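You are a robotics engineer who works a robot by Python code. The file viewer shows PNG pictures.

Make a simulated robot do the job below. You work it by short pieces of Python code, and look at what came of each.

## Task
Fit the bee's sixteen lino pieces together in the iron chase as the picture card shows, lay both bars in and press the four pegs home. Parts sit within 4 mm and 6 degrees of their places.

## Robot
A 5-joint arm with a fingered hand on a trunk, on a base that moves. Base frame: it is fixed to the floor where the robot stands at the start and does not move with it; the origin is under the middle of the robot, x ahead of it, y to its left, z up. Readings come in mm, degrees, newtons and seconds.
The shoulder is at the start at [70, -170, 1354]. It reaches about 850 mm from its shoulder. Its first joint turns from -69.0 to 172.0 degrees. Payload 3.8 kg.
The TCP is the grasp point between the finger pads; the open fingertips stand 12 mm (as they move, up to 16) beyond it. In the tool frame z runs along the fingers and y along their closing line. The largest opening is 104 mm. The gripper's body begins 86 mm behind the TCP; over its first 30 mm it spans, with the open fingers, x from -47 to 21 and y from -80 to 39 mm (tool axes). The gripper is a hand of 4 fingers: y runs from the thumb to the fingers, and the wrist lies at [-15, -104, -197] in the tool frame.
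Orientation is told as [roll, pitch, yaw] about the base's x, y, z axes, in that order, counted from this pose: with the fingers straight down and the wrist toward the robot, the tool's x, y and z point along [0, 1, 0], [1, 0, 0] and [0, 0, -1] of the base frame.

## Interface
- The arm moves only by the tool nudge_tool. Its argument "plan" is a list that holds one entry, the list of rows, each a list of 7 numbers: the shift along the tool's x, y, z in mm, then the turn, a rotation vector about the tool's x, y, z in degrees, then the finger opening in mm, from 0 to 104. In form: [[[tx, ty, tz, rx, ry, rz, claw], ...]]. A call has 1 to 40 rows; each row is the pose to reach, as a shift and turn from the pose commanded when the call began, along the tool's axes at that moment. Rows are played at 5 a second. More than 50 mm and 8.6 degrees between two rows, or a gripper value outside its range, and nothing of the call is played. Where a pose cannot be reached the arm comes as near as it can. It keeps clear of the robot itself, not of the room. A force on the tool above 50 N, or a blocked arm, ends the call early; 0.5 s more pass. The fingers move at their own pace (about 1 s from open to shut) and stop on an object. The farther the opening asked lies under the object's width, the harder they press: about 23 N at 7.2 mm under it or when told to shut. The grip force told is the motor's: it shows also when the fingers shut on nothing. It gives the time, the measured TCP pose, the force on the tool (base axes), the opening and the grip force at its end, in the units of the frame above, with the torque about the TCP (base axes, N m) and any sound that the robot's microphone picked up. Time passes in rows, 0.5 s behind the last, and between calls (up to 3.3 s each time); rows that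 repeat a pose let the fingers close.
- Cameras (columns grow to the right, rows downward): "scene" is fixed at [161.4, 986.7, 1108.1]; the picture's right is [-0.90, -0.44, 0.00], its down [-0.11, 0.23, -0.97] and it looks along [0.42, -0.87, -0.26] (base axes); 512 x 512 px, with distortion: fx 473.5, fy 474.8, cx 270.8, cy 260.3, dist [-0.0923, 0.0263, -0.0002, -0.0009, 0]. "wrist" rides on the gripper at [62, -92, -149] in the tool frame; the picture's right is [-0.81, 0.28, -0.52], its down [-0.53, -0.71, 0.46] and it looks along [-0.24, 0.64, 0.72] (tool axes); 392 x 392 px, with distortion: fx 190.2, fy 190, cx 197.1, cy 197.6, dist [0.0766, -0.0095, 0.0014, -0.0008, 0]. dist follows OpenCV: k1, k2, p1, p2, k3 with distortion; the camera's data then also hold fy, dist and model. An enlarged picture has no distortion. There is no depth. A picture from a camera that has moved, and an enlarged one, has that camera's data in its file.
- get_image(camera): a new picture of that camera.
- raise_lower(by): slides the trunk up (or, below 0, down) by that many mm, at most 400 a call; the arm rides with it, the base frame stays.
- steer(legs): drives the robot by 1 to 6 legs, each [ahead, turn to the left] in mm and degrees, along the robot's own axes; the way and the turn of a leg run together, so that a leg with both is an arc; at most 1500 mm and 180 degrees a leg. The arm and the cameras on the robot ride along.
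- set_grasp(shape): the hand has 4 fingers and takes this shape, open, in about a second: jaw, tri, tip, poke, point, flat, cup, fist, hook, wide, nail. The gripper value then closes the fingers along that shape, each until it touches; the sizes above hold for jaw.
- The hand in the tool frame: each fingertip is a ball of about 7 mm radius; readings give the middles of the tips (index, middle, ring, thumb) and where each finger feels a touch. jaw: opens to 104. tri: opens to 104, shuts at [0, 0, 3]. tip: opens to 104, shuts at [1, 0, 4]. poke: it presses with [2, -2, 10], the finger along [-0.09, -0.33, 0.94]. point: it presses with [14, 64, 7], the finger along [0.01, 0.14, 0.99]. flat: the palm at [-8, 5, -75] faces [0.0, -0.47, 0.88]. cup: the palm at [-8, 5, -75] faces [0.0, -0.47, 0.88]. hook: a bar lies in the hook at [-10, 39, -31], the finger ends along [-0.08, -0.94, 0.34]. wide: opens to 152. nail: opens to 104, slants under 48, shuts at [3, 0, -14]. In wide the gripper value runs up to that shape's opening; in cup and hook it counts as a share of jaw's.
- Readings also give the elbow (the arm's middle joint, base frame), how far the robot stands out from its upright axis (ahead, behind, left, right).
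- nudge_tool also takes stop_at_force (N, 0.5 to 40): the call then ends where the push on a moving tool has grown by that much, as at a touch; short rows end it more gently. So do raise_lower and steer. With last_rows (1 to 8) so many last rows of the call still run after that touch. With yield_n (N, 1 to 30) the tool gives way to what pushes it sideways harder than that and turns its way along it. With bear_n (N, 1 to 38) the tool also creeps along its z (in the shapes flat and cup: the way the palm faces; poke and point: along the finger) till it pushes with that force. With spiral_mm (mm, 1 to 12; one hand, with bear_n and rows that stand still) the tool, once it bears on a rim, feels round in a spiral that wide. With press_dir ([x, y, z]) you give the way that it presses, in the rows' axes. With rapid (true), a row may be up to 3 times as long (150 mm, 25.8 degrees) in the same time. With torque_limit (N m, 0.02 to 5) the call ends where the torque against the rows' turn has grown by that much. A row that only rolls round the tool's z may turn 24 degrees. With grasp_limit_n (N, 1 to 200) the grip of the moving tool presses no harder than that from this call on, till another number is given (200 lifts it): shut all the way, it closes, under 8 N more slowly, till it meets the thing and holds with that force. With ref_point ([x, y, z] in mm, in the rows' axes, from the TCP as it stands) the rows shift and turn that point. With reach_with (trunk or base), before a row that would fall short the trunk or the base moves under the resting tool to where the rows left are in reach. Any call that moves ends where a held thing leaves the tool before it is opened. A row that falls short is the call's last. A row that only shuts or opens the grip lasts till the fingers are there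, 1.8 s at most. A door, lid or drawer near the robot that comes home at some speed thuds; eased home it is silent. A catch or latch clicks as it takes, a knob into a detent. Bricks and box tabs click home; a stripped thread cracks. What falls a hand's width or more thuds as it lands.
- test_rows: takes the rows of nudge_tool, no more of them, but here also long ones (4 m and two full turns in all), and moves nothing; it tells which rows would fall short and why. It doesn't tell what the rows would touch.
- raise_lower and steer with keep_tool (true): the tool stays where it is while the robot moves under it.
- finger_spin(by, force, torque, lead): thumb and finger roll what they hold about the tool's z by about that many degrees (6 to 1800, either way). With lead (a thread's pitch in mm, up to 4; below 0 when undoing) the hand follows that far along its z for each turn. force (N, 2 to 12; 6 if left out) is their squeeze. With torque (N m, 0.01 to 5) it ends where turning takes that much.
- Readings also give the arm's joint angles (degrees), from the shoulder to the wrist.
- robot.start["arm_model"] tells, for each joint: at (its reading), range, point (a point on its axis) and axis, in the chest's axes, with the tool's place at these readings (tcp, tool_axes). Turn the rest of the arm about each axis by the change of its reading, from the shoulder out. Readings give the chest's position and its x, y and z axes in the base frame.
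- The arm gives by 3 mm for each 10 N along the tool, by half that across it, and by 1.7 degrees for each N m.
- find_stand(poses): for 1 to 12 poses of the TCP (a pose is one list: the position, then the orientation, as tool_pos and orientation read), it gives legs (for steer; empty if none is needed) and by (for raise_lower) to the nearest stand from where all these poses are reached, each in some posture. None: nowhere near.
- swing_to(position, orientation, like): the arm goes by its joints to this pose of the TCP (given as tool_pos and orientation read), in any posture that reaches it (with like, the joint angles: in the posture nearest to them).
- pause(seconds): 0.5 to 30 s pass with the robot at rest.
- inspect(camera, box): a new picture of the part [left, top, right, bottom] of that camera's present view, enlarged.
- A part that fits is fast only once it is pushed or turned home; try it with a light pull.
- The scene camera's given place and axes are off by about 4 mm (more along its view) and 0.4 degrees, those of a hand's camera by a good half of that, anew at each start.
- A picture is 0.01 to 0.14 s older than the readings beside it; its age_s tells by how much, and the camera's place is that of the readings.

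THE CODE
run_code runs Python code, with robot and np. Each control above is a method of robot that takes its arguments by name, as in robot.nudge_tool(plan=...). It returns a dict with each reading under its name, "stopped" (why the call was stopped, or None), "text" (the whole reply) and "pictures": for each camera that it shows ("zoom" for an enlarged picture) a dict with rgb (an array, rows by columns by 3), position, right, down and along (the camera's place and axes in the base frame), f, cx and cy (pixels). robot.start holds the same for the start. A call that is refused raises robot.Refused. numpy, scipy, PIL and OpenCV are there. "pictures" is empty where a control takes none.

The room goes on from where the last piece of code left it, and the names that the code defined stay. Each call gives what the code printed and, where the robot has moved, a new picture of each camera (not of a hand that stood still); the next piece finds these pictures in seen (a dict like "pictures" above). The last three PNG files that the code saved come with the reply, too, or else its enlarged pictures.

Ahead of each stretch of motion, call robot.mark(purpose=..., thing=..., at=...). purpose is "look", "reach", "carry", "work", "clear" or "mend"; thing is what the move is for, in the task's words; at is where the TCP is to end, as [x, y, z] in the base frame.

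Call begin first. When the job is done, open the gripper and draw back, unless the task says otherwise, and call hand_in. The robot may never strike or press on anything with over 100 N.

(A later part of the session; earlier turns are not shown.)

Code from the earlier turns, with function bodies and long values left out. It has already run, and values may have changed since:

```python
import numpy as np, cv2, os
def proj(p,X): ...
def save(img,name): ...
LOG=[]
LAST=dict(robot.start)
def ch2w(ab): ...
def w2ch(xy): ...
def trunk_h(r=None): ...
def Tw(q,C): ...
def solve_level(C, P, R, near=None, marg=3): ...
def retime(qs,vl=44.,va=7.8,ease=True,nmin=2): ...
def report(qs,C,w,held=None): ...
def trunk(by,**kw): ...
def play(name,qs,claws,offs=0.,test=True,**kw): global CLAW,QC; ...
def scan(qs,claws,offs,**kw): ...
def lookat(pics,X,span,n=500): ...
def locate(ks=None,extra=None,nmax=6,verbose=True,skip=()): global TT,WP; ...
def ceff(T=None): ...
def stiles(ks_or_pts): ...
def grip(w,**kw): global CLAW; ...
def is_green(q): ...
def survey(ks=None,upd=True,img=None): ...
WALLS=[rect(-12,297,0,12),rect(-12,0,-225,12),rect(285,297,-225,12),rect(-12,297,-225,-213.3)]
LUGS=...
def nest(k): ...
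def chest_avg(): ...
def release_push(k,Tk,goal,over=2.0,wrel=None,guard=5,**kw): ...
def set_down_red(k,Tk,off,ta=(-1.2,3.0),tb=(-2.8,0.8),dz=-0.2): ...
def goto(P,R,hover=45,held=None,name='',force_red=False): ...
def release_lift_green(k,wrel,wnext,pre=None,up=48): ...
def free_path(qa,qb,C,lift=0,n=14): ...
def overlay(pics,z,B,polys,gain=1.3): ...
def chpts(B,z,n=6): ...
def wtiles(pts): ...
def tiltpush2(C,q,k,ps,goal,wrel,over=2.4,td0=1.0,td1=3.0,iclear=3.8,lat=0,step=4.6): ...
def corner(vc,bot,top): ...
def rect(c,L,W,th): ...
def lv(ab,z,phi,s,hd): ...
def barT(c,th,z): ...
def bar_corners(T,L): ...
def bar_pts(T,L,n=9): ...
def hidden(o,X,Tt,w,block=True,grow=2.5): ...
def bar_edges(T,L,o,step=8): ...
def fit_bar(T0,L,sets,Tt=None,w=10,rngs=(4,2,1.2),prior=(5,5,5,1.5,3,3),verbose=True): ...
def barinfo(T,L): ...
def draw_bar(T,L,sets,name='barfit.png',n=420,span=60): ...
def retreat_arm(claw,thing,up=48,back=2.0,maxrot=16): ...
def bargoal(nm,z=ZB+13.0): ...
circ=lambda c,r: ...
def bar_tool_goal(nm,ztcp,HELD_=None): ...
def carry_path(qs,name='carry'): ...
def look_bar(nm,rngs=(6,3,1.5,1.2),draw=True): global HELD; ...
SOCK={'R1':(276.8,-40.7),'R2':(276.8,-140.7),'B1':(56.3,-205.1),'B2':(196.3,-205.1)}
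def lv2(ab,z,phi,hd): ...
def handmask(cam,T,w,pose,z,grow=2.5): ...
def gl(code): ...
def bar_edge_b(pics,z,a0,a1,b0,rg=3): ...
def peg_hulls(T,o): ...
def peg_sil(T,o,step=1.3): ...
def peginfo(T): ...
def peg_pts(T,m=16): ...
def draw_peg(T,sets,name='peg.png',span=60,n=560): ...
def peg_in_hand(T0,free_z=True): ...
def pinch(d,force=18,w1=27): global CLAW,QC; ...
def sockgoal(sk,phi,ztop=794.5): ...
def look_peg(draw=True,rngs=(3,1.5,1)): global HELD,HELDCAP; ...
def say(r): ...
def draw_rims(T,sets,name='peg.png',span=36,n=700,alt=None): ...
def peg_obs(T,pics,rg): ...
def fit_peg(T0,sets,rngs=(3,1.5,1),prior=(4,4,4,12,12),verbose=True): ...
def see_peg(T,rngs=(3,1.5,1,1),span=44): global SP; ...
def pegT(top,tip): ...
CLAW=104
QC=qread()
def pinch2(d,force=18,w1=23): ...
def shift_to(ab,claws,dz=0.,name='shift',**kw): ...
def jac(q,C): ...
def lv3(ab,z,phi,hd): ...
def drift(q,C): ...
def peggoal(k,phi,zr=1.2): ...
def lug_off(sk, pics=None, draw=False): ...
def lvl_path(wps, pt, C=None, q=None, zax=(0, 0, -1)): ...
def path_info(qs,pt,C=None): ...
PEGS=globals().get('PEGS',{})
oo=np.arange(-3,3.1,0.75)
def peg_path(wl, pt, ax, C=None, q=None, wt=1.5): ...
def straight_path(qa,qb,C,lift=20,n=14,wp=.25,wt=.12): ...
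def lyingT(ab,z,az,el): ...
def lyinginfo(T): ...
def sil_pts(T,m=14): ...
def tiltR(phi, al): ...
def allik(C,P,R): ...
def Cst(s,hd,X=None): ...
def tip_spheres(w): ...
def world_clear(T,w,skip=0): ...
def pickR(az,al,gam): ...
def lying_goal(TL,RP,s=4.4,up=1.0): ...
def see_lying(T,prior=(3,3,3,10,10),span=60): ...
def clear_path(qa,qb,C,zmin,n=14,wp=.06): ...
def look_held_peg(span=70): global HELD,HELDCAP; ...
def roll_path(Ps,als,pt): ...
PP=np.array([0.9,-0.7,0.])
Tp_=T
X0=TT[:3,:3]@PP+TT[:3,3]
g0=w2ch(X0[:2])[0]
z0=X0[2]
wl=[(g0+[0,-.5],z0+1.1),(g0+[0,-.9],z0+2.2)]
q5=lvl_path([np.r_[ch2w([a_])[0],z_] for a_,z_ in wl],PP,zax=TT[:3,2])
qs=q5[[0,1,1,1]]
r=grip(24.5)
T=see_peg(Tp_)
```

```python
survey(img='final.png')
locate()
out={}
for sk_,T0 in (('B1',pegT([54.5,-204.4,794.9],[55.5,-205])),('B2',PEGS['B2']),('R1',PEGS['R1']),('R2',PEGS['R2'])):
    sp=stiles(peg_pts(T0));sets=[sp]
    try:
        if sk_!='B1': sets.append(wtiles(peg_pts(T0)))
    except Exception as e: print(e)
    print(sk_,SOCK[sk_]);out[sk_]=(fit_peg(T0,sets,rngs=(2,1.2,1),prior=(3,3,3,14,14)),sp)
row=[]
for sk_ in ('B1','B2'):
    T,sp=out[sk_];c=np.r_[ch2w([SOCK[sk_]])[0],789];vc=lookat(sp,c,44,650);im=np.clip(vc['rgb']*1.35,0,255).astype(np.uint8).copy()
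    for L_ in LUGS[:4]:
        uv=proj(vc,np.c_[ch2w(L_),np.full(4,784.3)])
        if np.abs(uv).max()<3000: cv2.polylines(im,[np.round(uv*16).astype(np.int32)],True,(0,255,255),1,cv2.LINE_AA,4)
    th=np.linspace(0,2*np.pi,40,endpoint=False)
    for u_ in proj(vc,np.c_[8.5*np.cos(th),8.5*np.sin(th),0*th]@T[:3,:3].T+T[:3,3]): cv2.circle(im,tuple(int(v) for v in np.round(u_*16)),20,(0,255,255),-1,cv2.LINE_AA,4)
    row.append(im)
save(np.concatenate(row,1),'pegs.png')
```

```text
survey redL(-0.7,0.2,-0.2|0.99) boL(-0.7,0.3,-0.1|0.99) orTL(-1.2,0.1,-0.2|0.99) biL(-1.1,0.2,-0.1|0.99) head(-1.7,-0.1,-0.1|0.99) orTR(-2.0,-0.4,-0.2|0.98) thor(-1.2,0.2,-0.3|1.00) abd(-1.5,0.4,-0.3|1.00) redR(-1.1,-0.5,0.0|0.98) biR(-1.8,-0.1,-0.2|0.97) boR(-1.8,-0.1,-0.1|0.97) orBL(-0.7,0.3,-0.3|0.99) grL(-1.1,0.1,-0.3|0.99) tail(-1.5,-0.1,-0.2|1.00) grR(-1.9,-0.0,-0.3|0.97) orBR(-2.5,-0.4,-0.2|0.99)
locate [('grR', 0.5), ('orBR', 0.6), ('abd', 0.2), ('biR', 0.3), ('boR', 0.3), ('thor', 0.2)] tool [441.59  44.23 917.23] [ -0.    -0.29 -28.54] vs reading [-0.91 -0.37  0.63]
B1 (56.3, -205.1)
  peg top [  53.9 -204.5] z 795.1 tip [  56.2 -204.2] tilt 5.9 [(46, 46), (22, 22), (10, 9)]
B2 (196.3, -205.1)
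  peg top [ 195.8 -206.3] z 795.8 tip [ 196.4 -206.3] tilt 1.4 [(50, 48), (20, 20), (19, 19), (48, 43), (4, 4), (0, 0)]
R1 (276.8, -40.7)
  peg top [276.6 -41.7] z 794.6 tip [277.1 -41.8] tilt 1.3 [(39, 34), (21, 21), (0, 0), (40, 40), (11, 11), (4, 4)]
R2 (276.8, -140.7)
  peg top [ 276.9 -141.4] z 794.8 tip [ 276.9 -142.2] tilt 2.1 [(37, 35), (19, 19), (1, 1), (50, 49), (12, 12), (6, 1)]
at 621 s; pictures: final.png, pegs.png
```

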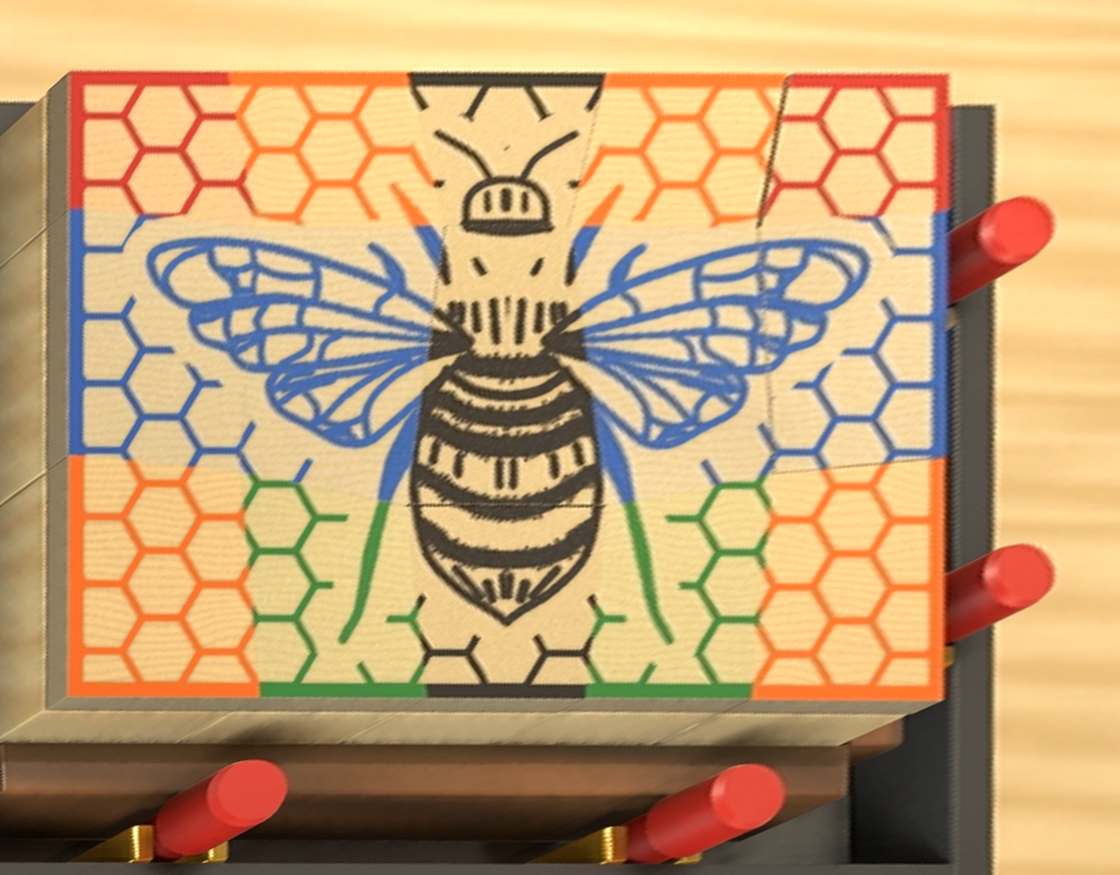

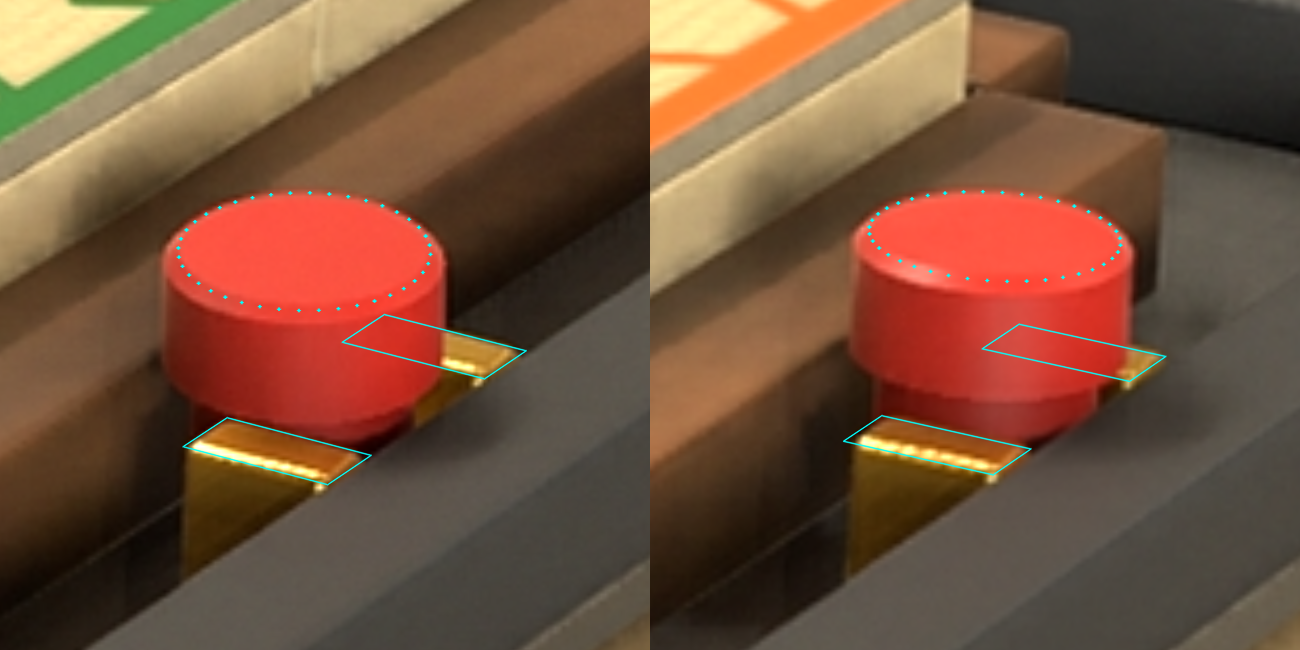

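```python
C=chest_avg();print(trunk_h(),QC.round())
for sk_ in ('B2','B1'):
    for phi in (60,65,70,75,80,85,90,95,100,105,110):
        P=np.r_[ch2w([SOCK[sk_]])[0],806];s_=allik(C,P,tiltR(phi,0))
        if s_: print(sk_,phi,s_,is_green(np.array(s_[0][1])))
for i in (208,249): print(LOG[i][1]['orientation'],LOG[i][1]['joint angles'],LOG[i][1]['chest position'])
# bars
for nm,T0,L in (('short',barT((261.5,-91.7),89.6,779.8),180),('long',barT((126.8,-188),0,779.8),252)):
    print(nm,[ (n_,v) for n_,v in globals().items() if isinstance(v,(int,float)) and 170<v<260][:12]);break
```

```text
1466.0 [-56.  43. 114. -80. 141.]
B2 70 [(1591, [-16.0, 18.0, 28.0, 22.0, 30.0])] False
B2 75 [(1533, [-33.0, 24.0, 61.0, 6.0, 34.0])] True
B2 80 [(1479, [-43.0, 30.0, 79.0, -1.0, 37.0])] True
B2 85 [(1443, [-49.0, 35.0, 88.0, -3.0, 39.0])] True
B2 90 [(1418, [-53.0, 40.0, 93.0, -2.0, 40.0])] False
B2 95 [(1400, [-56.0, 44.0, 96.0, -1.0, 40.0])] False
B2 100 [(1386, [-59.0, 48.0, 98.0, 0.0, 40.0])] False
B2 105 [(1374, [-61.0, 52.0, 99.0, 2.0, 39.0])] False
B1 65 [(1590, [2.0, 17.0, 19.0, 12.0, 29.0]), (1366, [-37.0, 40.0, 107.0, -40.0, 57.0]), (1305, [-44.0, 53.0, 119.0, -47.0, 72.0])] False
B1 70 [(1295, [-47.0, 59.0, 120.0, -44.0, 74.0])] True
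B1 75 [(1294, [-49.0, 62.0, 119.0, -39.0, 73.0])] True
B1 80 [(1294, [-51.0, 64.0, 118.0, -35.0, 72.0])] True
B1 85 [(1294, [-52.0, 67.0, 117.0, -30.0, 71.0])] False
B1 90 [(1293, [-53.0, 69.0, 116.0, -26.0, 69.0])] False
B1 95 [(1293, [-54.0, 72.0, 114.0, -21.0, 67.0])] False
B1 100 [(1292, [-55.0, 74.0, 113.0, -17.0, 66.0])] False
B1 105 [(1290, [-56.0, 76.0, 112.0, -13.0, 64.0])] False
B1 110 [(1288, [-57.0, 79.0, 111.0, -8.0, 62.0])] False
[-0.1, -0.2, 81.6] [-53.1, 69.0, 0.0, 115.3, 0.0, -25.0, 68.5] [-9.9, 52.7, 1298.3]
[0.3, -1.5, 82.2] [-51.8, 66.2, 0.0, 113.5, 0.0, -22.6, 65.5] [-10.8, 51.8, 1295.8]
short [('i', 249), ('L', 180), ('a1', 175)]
at 621 s; pictures: none, as the robot has not moved
```

```python
print(LOG[-1][0],LAST['t'],LAST['tool_pos'],CLAW,trunk_h())
locate()
for nm,T0,L_ in (('short',barT((260.5,-91.7),89.6,779.8),180),('long',barT((126.8,-188),0,779.8),252)):
    try:
        pts=bar_pts(T0,L_);sets=[stiles(pts),wtiles(pts)];print(nm);Tb=fit_bar(T0,L_,sets,Tt=TT,w=26)
    except Exception as e: print(nm,'err',e)
B=(150,305,-232,20,3.6)
save(overlay(wtiles(chpts(B,785.8,7)),785.8,B,WALLS+LUGS+[rect((260.6,-90.8),180,15,90),rect((126.4,-188.9),252,15,0)],gain=1.3),'ov.png')
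```

```text
trunk 120.0 621.3 [442.5, 44.6, 916.6] 24.5 1466.0
locate [('grR', 0.5), ('orBR', 0.6), ('abd', 0.2), ('biR', 0.3), ('boR', 0.3), ('thor', 0.2)] tool [441.59  44.23 917.23] [ -0.    -0.29 -28.54] vs reading [-0.91 -0.37  0.63]
short
  set 0 n 3 ends 2 med|res| 0.07 end res [ 0.1 -0.1]
  set 1 n 23 ends 3 med|res| 0.07 end res [ 0.  0. -0.]
  bar centre [259.4 -90.3] z 779.7 yaw 89.81 pitch -0.4 roll 0.1 ends [[259.1, -180.3, 780.2], [259.7, -0.3, 779.1]]
long
  set 0 n 23 ends 4 med|res| 0.09 end res [-0.  -0.   0.1  0.2]
  set 1 n 17 ends 4 med|res| 0.18 end res [-0.2  0.4 -0.1 -0.1]
  bar centre [ 124.7 -187.4] z 779.3 yaw -0.24 pitch 0.2 roll 0.1 ends [[-1.3, -186.9, 778.8], [250.7, -188.0, 779.8]]
at 621 s; pictures: ov.png
```

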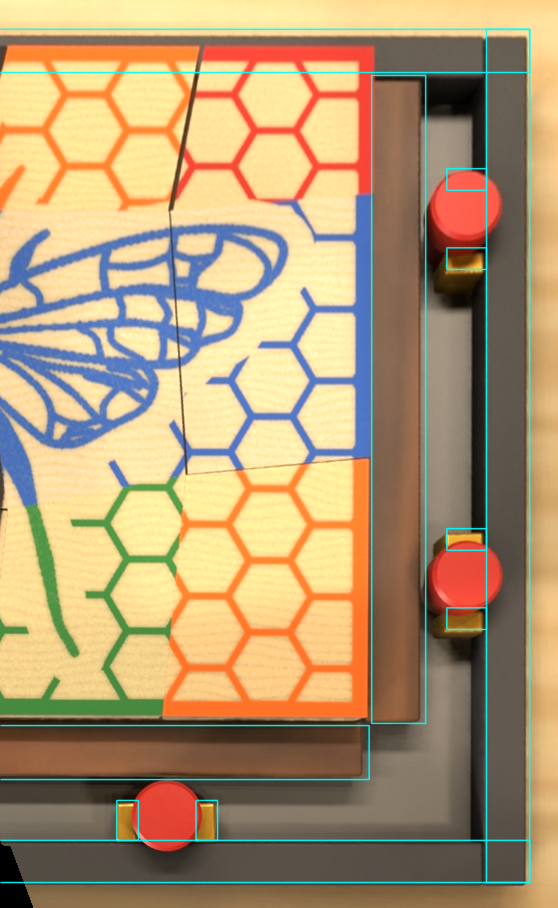

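```python
PP=np.array([0.9,-0.3,0.]);Tp_=out['B2'][0];X=Tp_[:3,3]
C=ceff();Rg=tiltR(82,0);q,dh=solve_level(C,np.r_[X[:2],806]-Rg@PP,Rg);print(q,dh)
qd=lvl_path([np.r_[X[:2],z] for z in (813,817,826,840)],PP,C=C,q=q)[::-1]
fp=free_path(QC,qd[0],C,lift=0)
qs=np.r_[retime(fp,vl=26,va=7.5),qd[1:]]
report(qs,C,10);path_info(qs,PP)
cl=[24.5]*3+[3]*(len(qs)-3);print(scan(qs,cl,oo))
```

```text
[-45.57  31.83  82.71  -1.85  37.67] -3.1624022835814443
rows 20 lowest [903.0, 898.0, 891.0, 884.0, 878.0, 873.0, 867.0, 862.0, 858.0, 854.0, 850.0, 846.0, 843.0, 840.0, 836.0, 832.0, 829.0, 815.0, 806.0, 802.0] card 323.0 tilt 13.0 elbow X,z max 392.0 1307.0
    [ 275.4 -141.6] 914.7 [ -0.6   0.5 -26.3]
    [ 270.2 -143.1] 909.8 [ -1.7   2.1 -21.8]
    [ 262.6 -145.5] 903.1 [ -3.    4.4 -14.9]
    [ 255.2 -148.3] 897.0 [-3.7  6.6 -8. ]
    [ 248.2 -151.6] 891.3 [-4.1  8.6 -0.9]
    [ 241.4 -155.3] 886.0 [-3.9 10.4  6.3]
    [ 234.9 -159.5] 881.0 [-3.4 11.8 13.6]
    [ 228.7 -163.9] 876.4 [-2.6 12.7 21.1]
    [ 222.9 -168.7] 871.9 [-1.5 13.1 28.6]
    [ 217.4 -173.7] 867.7 [-0.3 13.  36.2]
    [ 212.  -178.9] 863.7 [ 0.8 12.2 43.7]
    [ 206.7 -184.3] 860.0 [ 1.8 10.8 51.1]
    [ 201.2 -189.8] 856.4 [ 2.3  8.7 58.3]
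    [ 195.8 -195.3] 852.8 [ 2.4  6.  65.2]
    [ 191.9 -200.9] 848.3 [ 1.8  2.9 71.8]
    [ 193.3 -204.5] 843.4 [ 0.7  0.9 76.1]
    [ 195.8 -206.3] 840.0 [-0.  -0.  78.2]
    [ 195.8 -206.3] 826.0 [-0.  -0.  75.7]
    [ 195.8 -206.3] 817.0 [-0.  -0.  74.4]
    [ 195.8 -206.3] 813.0 [-0.  -0.  73.8]
[0, 0, 0, 0, 0, 0, 0, 0, 0]
at 621 s; pictures: scene, wrist
```

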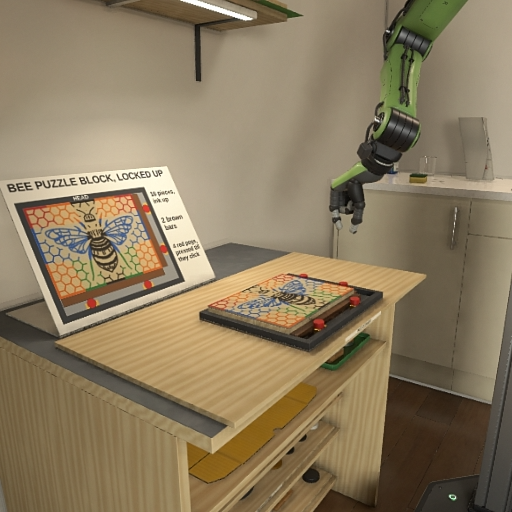

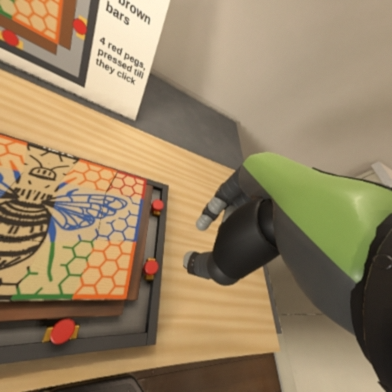

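```python
robot.mark(purpose='reach',thing='second peg',at=[float(v) for v in Tw(qs[-1],C)[:3,3]])
r=play('over',qs,cl);say(r)
T=see_peg(Tp_)
```

```text
over t 625.7 stop None pos [389.6, 136.2, 812.6] ori [0.1, -0.1, 73.9] F [0.0, 0.7, 0.3] w 2.0 ff 0.0
  dq [-0.19 -0.11  0.33  0.28 -0.07]
   wrist_force: [0.0, 0.7, 0.3] | torque: [-0.01, 0.0, 0.0] | gripper_width: 2.0 | finger_force: 0.0 | fingertips: [[0.9, 8.9, 4.2], [-8.9, -4.1, -47.1], [-25.2, -6.8, -55.1], [-0.3, -9.0, 3.2]]
locate [('orBR', 0.3), ('boR', 0.4)] tool [388.87 136.37 812.87] [ 0.12 -0.19 73.9 ] vs reading [-0.73  0.17  0.27]
  peg top [ 195.8 -206.2] z 795.8 tip [ 196.4 -206.4] tilt 1.7 [(48, 43), (23, 12), (20, 20), (20, 16), (14, 13), (7, 7)]
  in tool [-0.85  0.18 17.1 ] TCP [ 195.95 -207.01] 812.9
at 626 s; pictures: scene, wrist, peg.png
```

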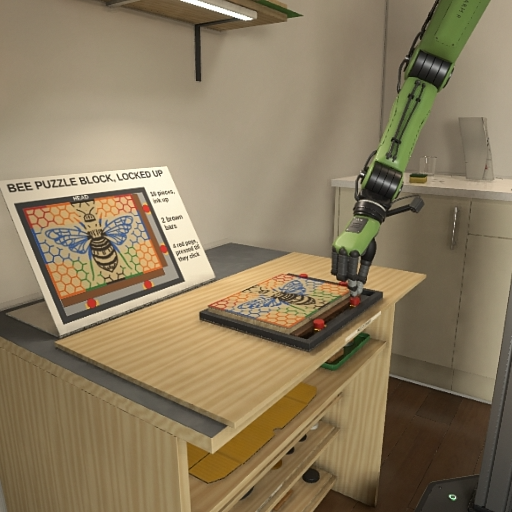

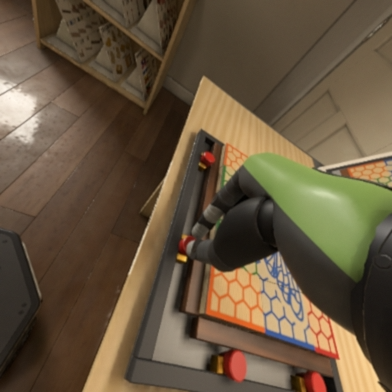

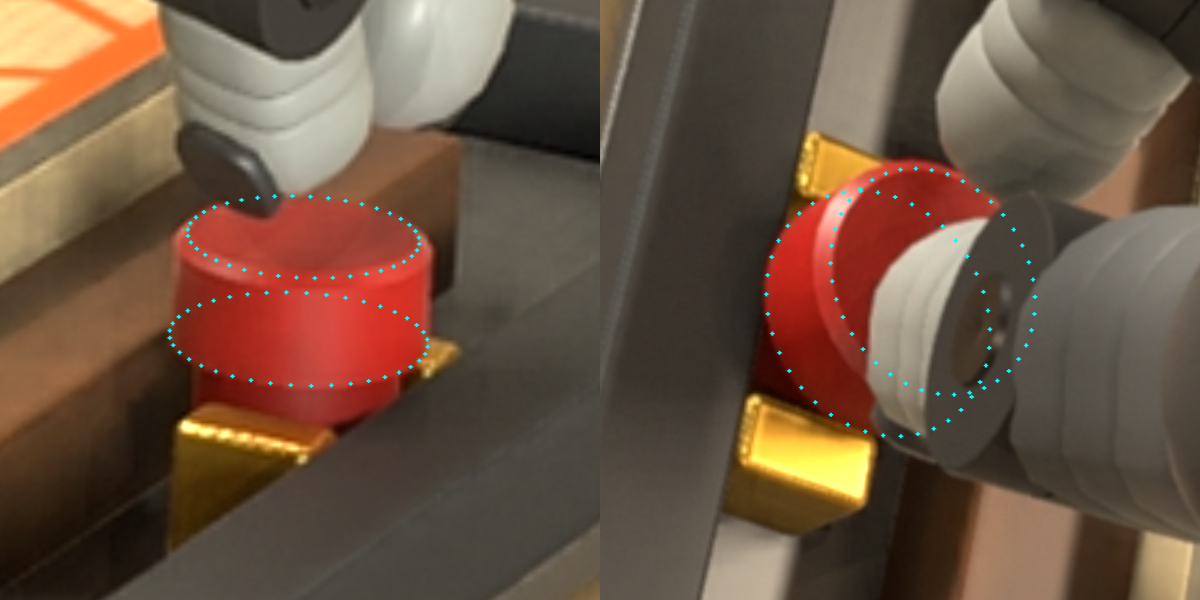

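```python
Tp_=T;PP=np.array([0.7,-0.3,0.])
X0=TT[:3,:3]@PP+TT[:3,3];g0=w2ch(X0[:2])[0];z0=X0[2];gp=w2ch(T[:2,3])[0];print(gp-g0,drift(QC,ceff()))
wl=[(g0+(gp-g0)*.7,z0-2.5),(gp,z0-5.5),(gp+[.7,.05],z0-7.8),(gp+[1.7,.15],z0-10.2),(gp+[2.7,.25],z0-12.5),(gp+[2.7,.25],z0-12.5)]
qs=lvl_path([np.r_[ch2w([a_])[0],z_] for a_,z_ in wl],PP,zax=TT[:3,2])
robot.mark(purpose='work',thing='second peg',at=[float(v) for v in Tw(qs[-1],ceff())[:3,3]])
r=play('press',qs,3);say(r)
T=see_peg(Tp_)
```

```text
[-0.34  1.57] [-0.28 -0.02  0.12]
press t 627.1 stop None pos [391.6, 137.8, 804.8] ori [-0.2, -0.3, 72.6] F [-0.4, -0.1, 10.4] w 2.2 ff 0.1
  dq [-0.08  0.42  0.92 -0.96  0.15]
   wrist_force: [-0.4, -0.1, 10.4] | torque: [-0.07, 0.04, 0.0] | gripper_width: 2.2 | finger_force: 0.1 | fingertips: [[1.1, 8.1, 4.0], [-8.9, -4.1, -47.1], [-25.2, -6.8, -55.1], [0.1, -10.0, 3.3]] | touch: [[0.9, 6.8, 9.5], -, -, [0.7, -9.8, 9.2]]
  skip abd 0.36 0.43
locate [('orBR', 0.3), ('boR', 0.2)] tool [390.83 137.2  804.28] [-0.1  -0.15 72.62] vs reading [-0.77 -0.6  -0.52]
  peg top [ 195.8 -205.2] z 794.3 tip [ 196.4 -207. ] tilt 5.0 [(26, 22), (12, 5), (19, 19), (15, 11), (10, 10), (7, 7)]
  in tool [-0.08 -0.94  9.94] TCP [ 194.83 -205.21] 804.3
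at 627 s; pictures: scene, wrist, peg.png
```

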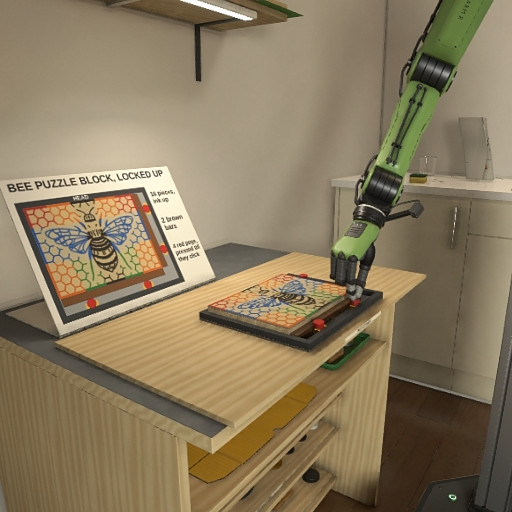

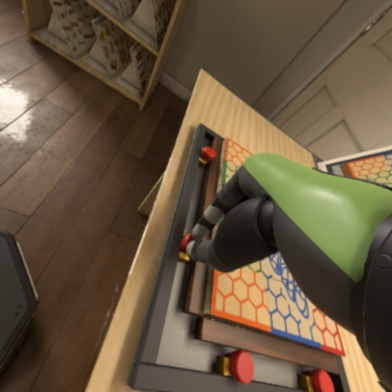

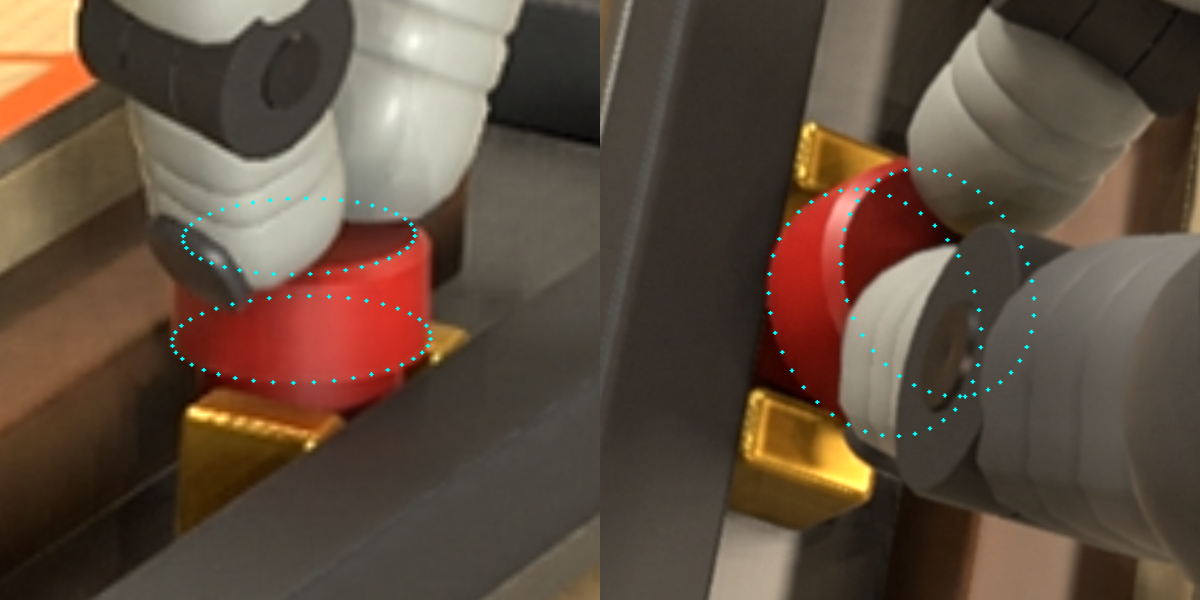

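```python
Tp_=T
X0=TT[:3,:3]@PP+TT[:3,3];g0=w2ch(X0[:2])[0];z0=X0[2]
wl=[(g0+[.3,-.6],z0),(g0+[.4,-1.1],z0),(g0+[-.7,-1.2],z0+2.2),(g0+[-1.8,-1.3],z0+4.5),(g0+[-1.8,-1.3],z0+12),(g0+[-1.8,-1.3],z0+24),(g0+[-1.8,-1.3],z0+32)]
qs=lvl_path([np.r_[ch2w([a_])[0],z_] for a_,z_ in wl],PP,zax=TT[:3,2])
robot.mark(purpose='clear',thing='second peg',at=[float(v) for v in Tw(qs[-1],ceff())[:3,3]])
r=play('rise',qs,3);say(r)
T=see_peg(Tp_);PEGS['B2']=T
T1=see_peg(out['B1'][0])
```

```text
rise t 628.9 stop None pos [389.8, 138.5, 831.0] ori [-0.2, -0.1, 77.0] F [0.4, -0.3, 0.3] w 5.0 ff 0.0
  dq [ 0.33 -0.72 -0.99  0.48 -0.6 ]
   wrist_force: [0.4, -0.3, 0.3] | torque: [-0.02, -0.01, 0.0] | gripper_width: 5.0 | finger_force: 0.0 | fingertips: [[1.1, 8.1, 4.0], [-8.9, -3.7, -48.0], [-25.2, -6.8, -55.1], [0.0, -8.5, 2.9]]
locate [('orBR', 0.4), ('boR', 0.2)] tool [389.78 136.98 831.73] [-0.14 -0.03 76.95] vs reading [-0.02 -1.52  0.73]
  peg top [ 195.5 -206.2] z 794.6 tip [ 196.3 -206.4] tilt 2.3 [(46, 45), (19, 19), (20, 19), (34, 29), (10, 10), (6, 6)]
  in tool [ 0.09 -0.29 37.18] TCP [ 195.21 -206.21] 831.7
locate [('orBR', 0.4), ('boR', 0.2)] tool [389.78 136.98 831.73] [-0.14 -0.03 76.95] vs reading [-0.02 -1.52  0.73]
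  peg top [  54.4 -204.3] z 794.9 tip [  56.2 -204. ] tilt 4.7 [(46, 46), (22, 22), (9, 8), (48, 48), (23, 23), (17, 14)]
  in tool [  8.84 140.53  36.91] TCP [ 195.21 -206.21] 831.7
at 629 s; pictures: scene, wrist, peg.png
```

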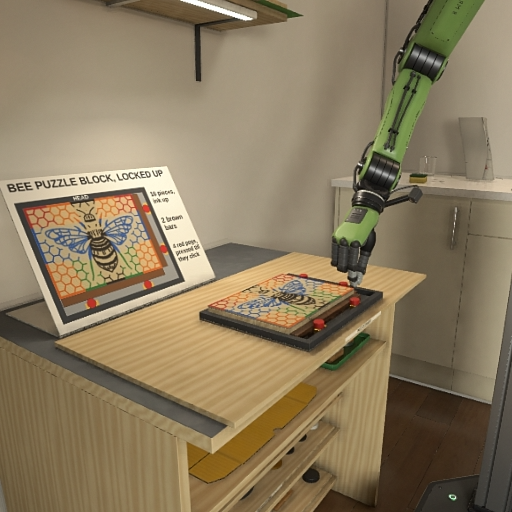

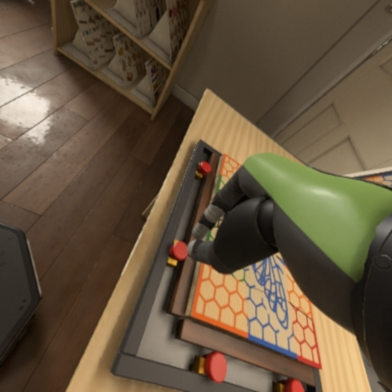

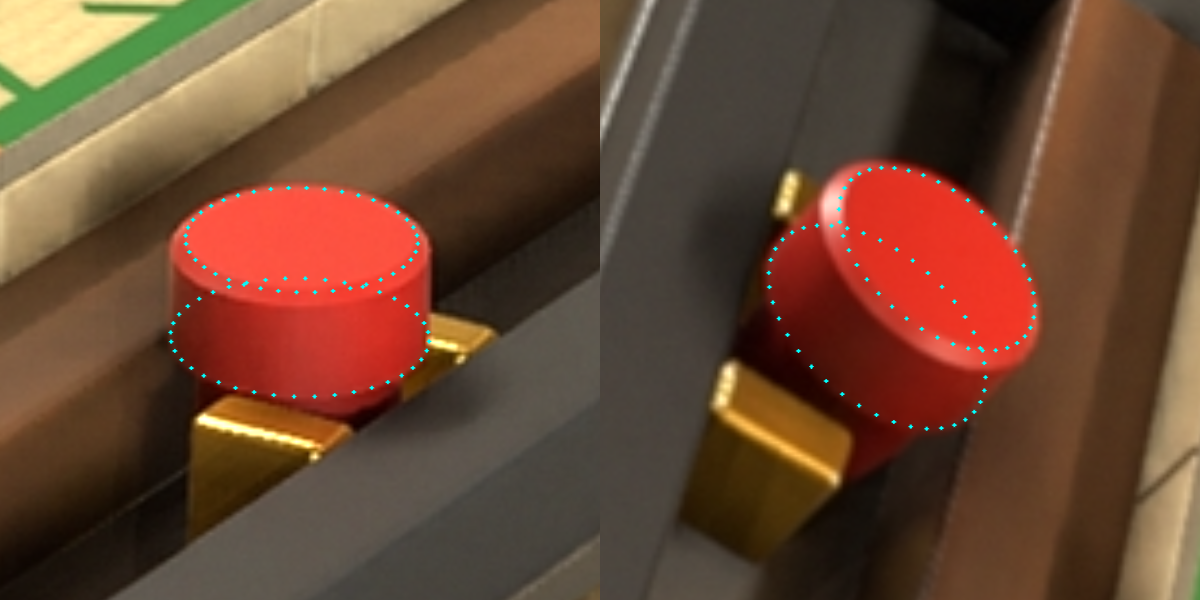

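```python
Tp_=T1;X=Tp_[:3,3];C=ceff();X0=TT[:3,:3]@PP+TT[:3,3]
us=np.array([.05,.17,.33,.5,.67,.83,.95,1])
wps=[np.r_[X0[:2]+(X[:2]-X0[:2])*u_,X0[2]+3*np.sin(np.pi*u_)-5*u_**3] for u_ in us]+[np.r_[X[:2],817],np.r_[X[:2],812.5]]
qs=lvl_path(wps,PP);path_info(qs,PP);print(qs.round());report(qs,C,3)
print(scan(qs,3,oo),drift(qs[-1],C))
qp=lvl_path([np.r_[X[:2],z] for z in (806,800)],PP,q=qs[-1]);path_info(qp,PP)
```

```text
[ 188.4 -206.8] 832.2 [-0.  -0.  75.8]
    [ 171.5 -206.5] 833.2 [-0.  -0.  73.6]
    [ 148.9 -206.1] 834.1 [-0.  -0.  70.3]
    [ 124.9 -205.6] 834.1 [-0.  -0.  66.6]
    [ 100.9 -205.2] 832.8 [-0. -0. 63.]
    [  78.4 -204.8] 830.4 [ 0. -0. 60.]
    [  61.5 -204.4] 827.9 [ 0. -0. 58.]
    [  54.4 -204.3] 826.7 [ 0.  -0.  57.3]
    [  54.4 -204.3] 817.0 [ 0.   0.  57.4]
    [  54.4 -204.3] 812.5 [ 0.   0.  57.4]
[[-49.  35.  89.  -4.  39.]
 [-47.  35.  90.  -8.  41.]
 [-44.  35.  91. -12.  42.]
 [-41.  33.  91. -17.  44.]
 [-37.  32.  91. -21.  45.]
 [-33.  31.  89. -25.  45.]
 [-30.  30.  88. -27.  45.]
 [-29.  29.  87. -27.  45.]
 [-27.  28.  85. -26.  44.]
 [-27.  28.  83. -25.  43.]]
rows 10 lowest [821.0, 822.0, 823.0, 823.0, 822.0, 819.0, 817.0, 815.0, 806.0, 801.0] card 333.0 tilt 0.0 elbow X,z max 348.0 1261.0
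[0, 0, 0, 0, 0, 0, 0, 0, 0] [-0.49  0.04  0.27]
    [  54.4 -204.3] 806.0 [ 0.   0.  57.5]
    [  54.4 -204.3] 800.0 [ 0.   0.  57.5]
at 629 s; pictures: scene, wrist
```

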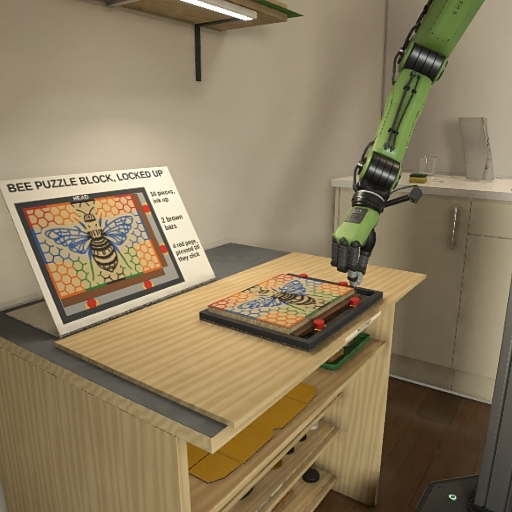

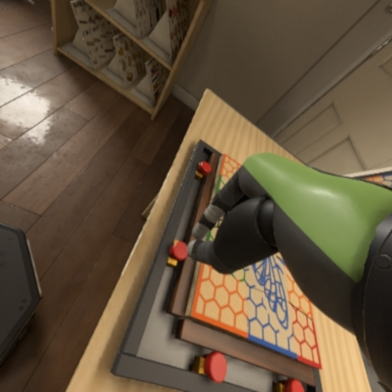

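```python
robot.mark(purpose='reach',thing='first peg',at=[float(v) for v in Tw(qs[-1],C)[:3,3]])
r=play('over',qs,3);say(r)
T=see_peg(Tp_)
```

```text
over t 631.4 stop None pos [415.1, 273.5, 813.8] ori [0.2, 0.0, 57.3] F [-0.9, -0.3, 0.0] w 5.0 ff 0.1
  dq [-0.63  0.36  0.56  0.12  0.79]
   wrist_force: [-0.9, -0.3, 0.0] | torque: [0.0, -0.03, 0.0] | gripper_width: 5.0 | finger_force: 0.1 | fingertips: [[1.1, 8.1, 4.0], [-9.2, -4.2, -46.7], [-25.2, -6.8, -55.1], [0.0, -8.5, 2.9]]
locate [('tail', 0.2), ('abd', 0.1), ('biR', 0.2)] tool [413.67 273.01 813.68] [ 0.21 -0.01 57.27] vs reading [-1.43 -0.49 -0.12]
  peg top [  54.3 -204.2] z 795.0 tip [  56.4 -204.3] tilt 5.3 [(46, 46), (23, 23), (12, 9), (26, 24), (16, 15), (9, 9)]
  in tool [ 1.94  2.18 18.73] TCP [  57.13 -203.23] 813.7
at 631 s; pictures: scene, wrist, peg.png
```

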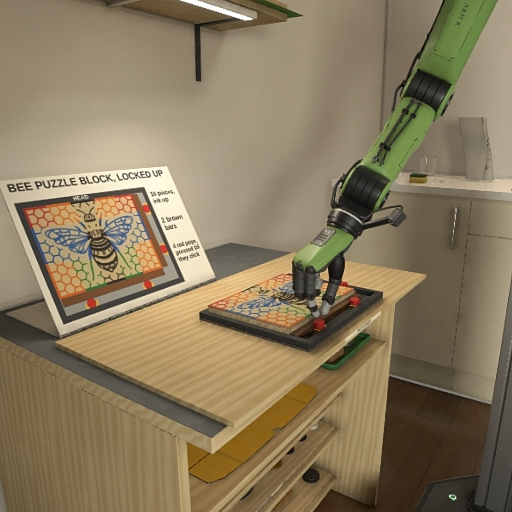

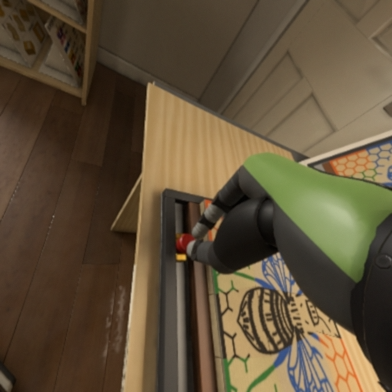

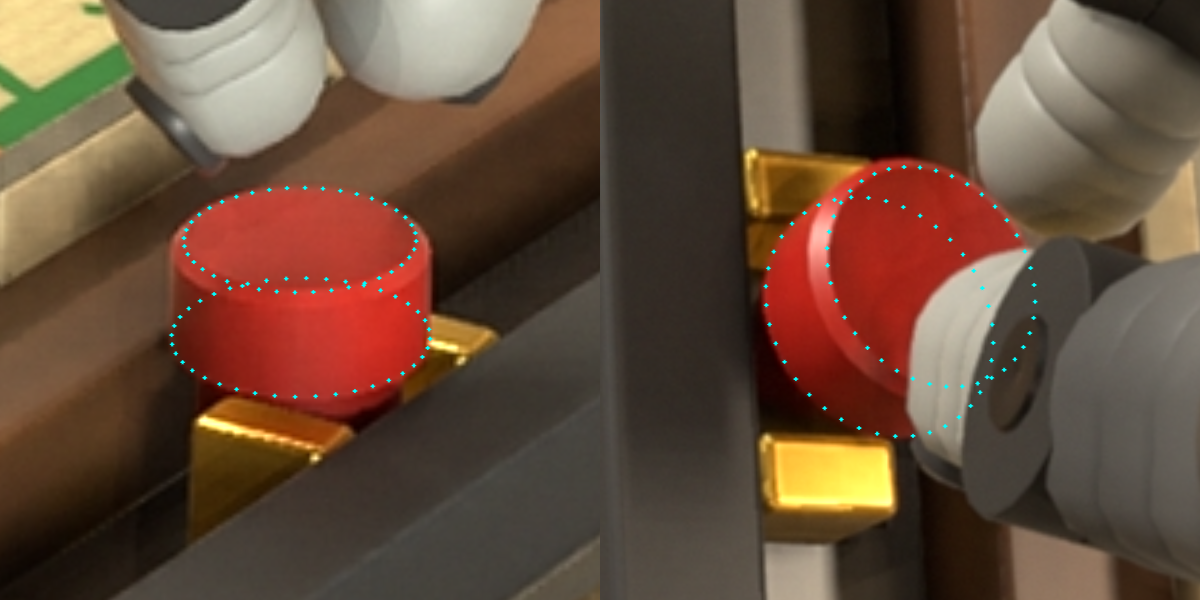

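```python
Tp_=T;PP=np.array([0.7,-0.3,0.])
X0=TT[:3,:3]@PP+TT[:3,3];g0=w2ch(X0[:2])[0];z0=X0[2];gp=w2ch(T[:2,3])[0]+[.5,0];print(gp-g0)
wl=[(g0+(gp-g0)*.6,z0-3.2),(gp,z0-6.6),(gp+[1.3,-.1],z0-8.5),(gp+[2.7,-.25],z0-10.2),(gp+[4.2,-.4],z0-11.8),(gp+[4.2,-.4],z0-11.8)]
qs=lvl_path([np.r_[ch2w([a_])[0],z_] for a_,z_ in wl],PP,zax=TT[:3,2])
robot.mark(purpose='work',thing='first peg',at=[float(v) for v in Tw(qs[-1],ceff())[:3,3]])
r=play('press',qs,3);say(r)
T=see_peg(Tp_)
```

```text
[-2.3  -0.19]
press t 633.1 stop None pos [412.7, 274.9, 805.2] ori [0.2, -0.4, 57.9] F [0.9, 1.9, 3.9] w 5.1 ff 4.7
  dq [ 0.14  0.04  0.44 -0.24 -0.19]
   wrist_force: [0.9, 1.9, 3.9] | torque: [0.09, -0.02, 0.02] | gripper_width: 5.1 | finger_force: 4.7 | fingertips: [[1.4, 9.3, 4.7], [-9.1, -3.0, -50.6], [-24.9, -7.3, -58.7], [0.0, -7.0, 1.9]] | touch: [[1.1, 10.2, 11.5], -, -, [-1.0, -9.0, 10.1]]
locate [('tail', 0.2), ('abd', 0.1), ('biR', 0.2)] tool [412.03 275.26 804.82] [ 0.29 -0.39 57.83] vs reading [-0.67  0.36 -0.38]
  peg top [  54.6 -204.1] z 794.5 tip [  55.7 -204.8] tilt 3.3 [(30, 21), (15, 14), (11, 5), (13, 11), (8, 8), (12, 12)]
  in tool [-0.8   0.84 10.34] TCP [  55.15 -205.19] 804.8
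at 633 s; pictures: scene, wrist, peg.png
```

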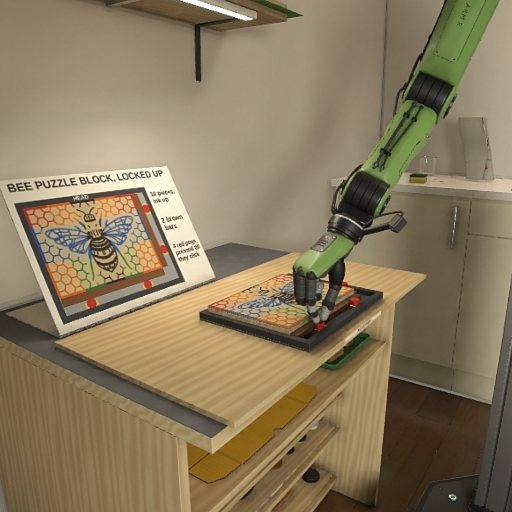

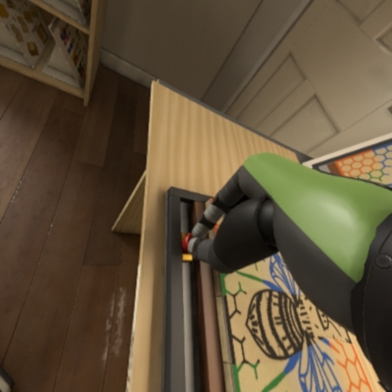

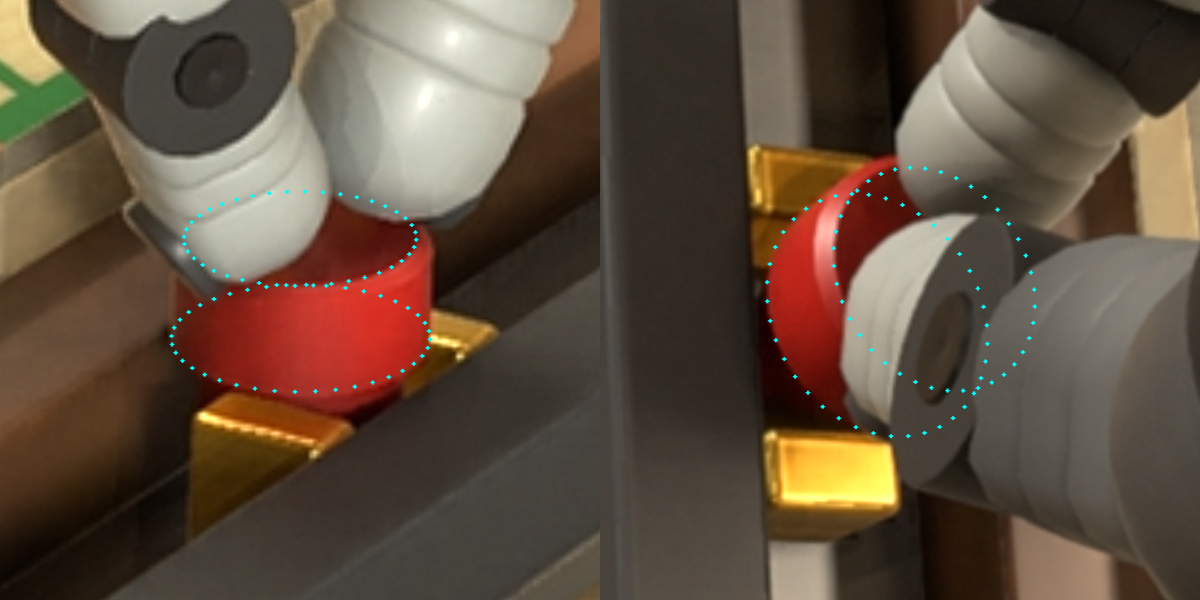

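```python
Tp_=T
X0=TT[:3,:3]@PP+TT[:3,3];g0=w2ch(X0[:2])[0];z0=X0[2]
wl=[(g0+[1.2,-.05],z0-1.3),(g0+[2.4,-.1],z0-2.6),(g0+[3.7,-.2],z0-3.8),(g0+[3.7,-.2],z0-3.8),(g0+[3.7,-.2],z0-3.8)]
qs=lvl_path([np.r_[ch2w([a_])[0],z_] for a_,z_ in wl],PP,zax=TT[:3,2])
robot.mark(purpose='work',thing='first peg',at=[float(v) for v in Tw(qs[-1],ceff())[:3,3]])
r=play('press',qs,3);say(r)
T=see_peg(Tp_)
```

```text
press t 634.2 stop None pos [413.2, 274.5, 804.8] ori [0.4, -0.7, 58.0] F [1.6, 3.2, 12.1] w 5.0 ff 5.0
  dq [ 0.09  0.23  0.5  -0.23  0.46]
   wrist_force: [1.6, 3.2, 12.1] | mean force: [0.44, 3.3, 12.1] | torque: [0.08, -0.02, 0.02] | gripper_width: 5.0 | finger_force: 5.0 | fingertips: [[0.8, 8.0, 4.3], [-8.4, -3.0, -54.7], [-24.6, -6.5, -62.2], [0.0, -7.0, 1.9]] | touch: [[0.9, 10.1, 11.0], -, -, [-0.8, -8.3, 9.7]]
locate [('tail', 0.2), ('abd', 0.3), ('biR', 0.2)] tool [412.5  274.97 804.39] [ 0.48 -0.63 57.97] vs reading [-0.7   0.47 -0.41]
  peg top [  54.9 -203.8] z 794.2 tip [  55.8 -205.1] tilt 3.9 [(29, 23), (15, 14), (13, 6), (13, 10), (8, 8), (12, 12)]
  in tool [-0.7   0.62 10.2 ] TCP [  55.36 -204.68] 804.4
at 634 s; pictures: scene, wrist, peg.png
```

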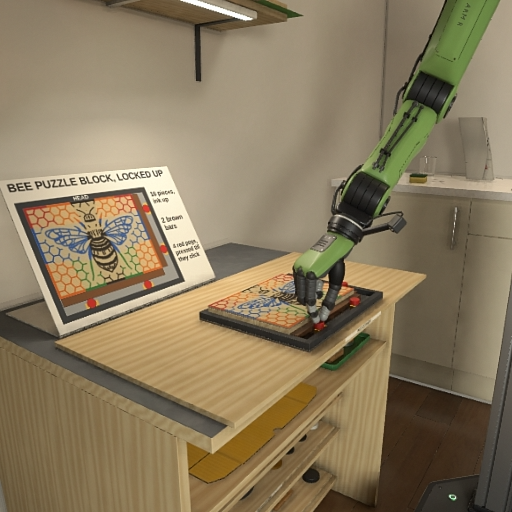

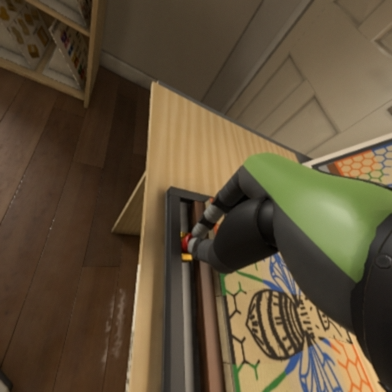

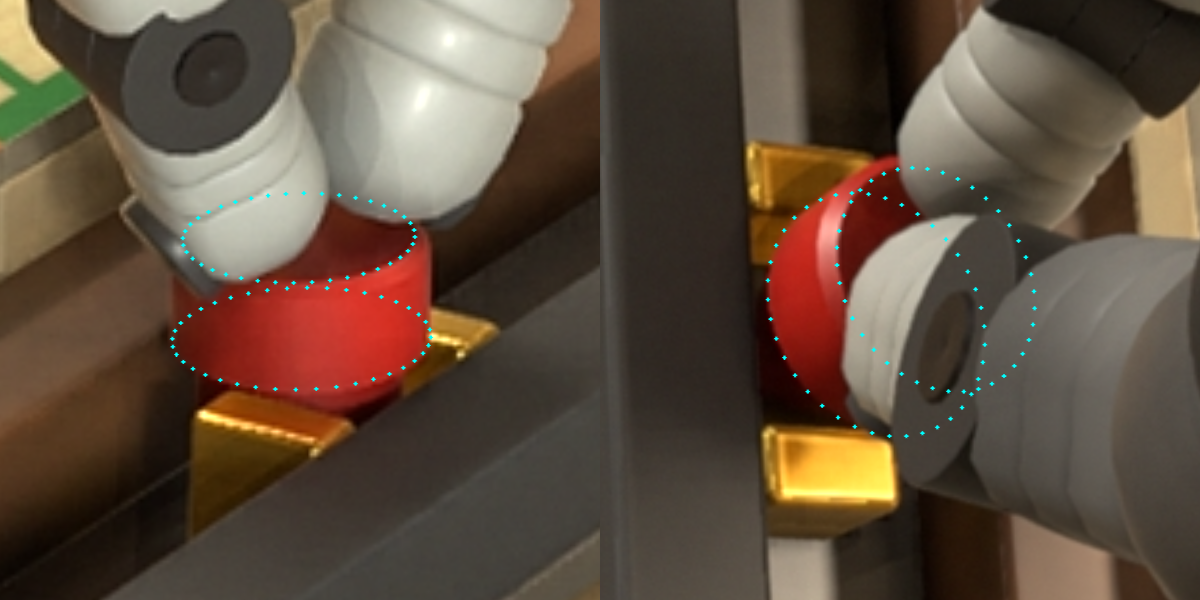

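```python
Tp_=T
X0=TT[:3,:3]@PP+TT[:3,3];g0=w2ch(X0[:2])[0];z0=X0[2]
wl=[(g0+[-1.6,-.2],z0+2.2),(g0+[-3.3,-.2],z0+4.4),(g0+[-5,-.1],z0+6.6),(g0+[-6,0],z0+9.5),(g0+[-6,0],z0+18),(g0+[-6,0],z0+30),(g0+[-6,0],z0+37)]
qs=lvl_path([np.r_[ch2w([a_])[0],z_] for a_,z_ in wl],PP,zax=TT[:3,2])
robot.mark(purpose='clear',thing='first peg',at=[float(v) for v in Tw(qs[-1],ceff())[:3,3]])
r=play('rise',qs,3);say(r)
T=see_peg(Tp_);PEGS['B1']=T
sp=stiles(peg_pts(T));print('scene only');Ts=fit_peg(T,[sp],rngs=(2,1.2,1),prior=(3,3,3,14,14))
```

```text
rise t 635.7 stop stopped in row 6: the held thing left the tool; the commanded pose is now the measured one pos [413.3, 275.5, 810.0] ori [0.0, -0.2, 57.8] F [0.8, 0.1, 0.1] w 3.6 ff 0.1
  dq [ 3.12 -3.31 -8.18  4.93 -4.32]
   wrist_force: [0.8, 0.1, 0.1] | torque: [0.01, -0.01, 0.01] | gripper_width: 3.6 | finger_force: 0.1 | fingertips: [[0.8, 8.0, 4.3], [-9.0, -3.5, -48.5], [-24.6, -6.9, -55.1], [0.3, -10.0, 3.0]] | stopped in row 6: the held thing left the tool; the commanded pose is now the measured one
locate [('tail', 0.1), ('abd', 0.1), ('biR', 0.2)] tool [412.56 275.76 808.3 ] [-0.   -0.15 57.65] vs reading [-0.74  0.26 -1.7 ]
  peg top [  54.8 -204. ] z 794.5 tip [  56.1 -204.8] tilt 4.1 [(33, 31), (23, 21), (13, 6), (18, 15), (10, 10), (11, 11)]
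  in tool [-0.76  0.05 13.76] TCP [  54.58 -204.74] 808.3
scene only
  peg top [  54.1 -204.3] z 794.9 tip [  55.5 -205.1] tilt 4.0 [(34, 32), (23, 21), (13, 5)]
at 636 s; pictures: scene, wrist, peg.png
```

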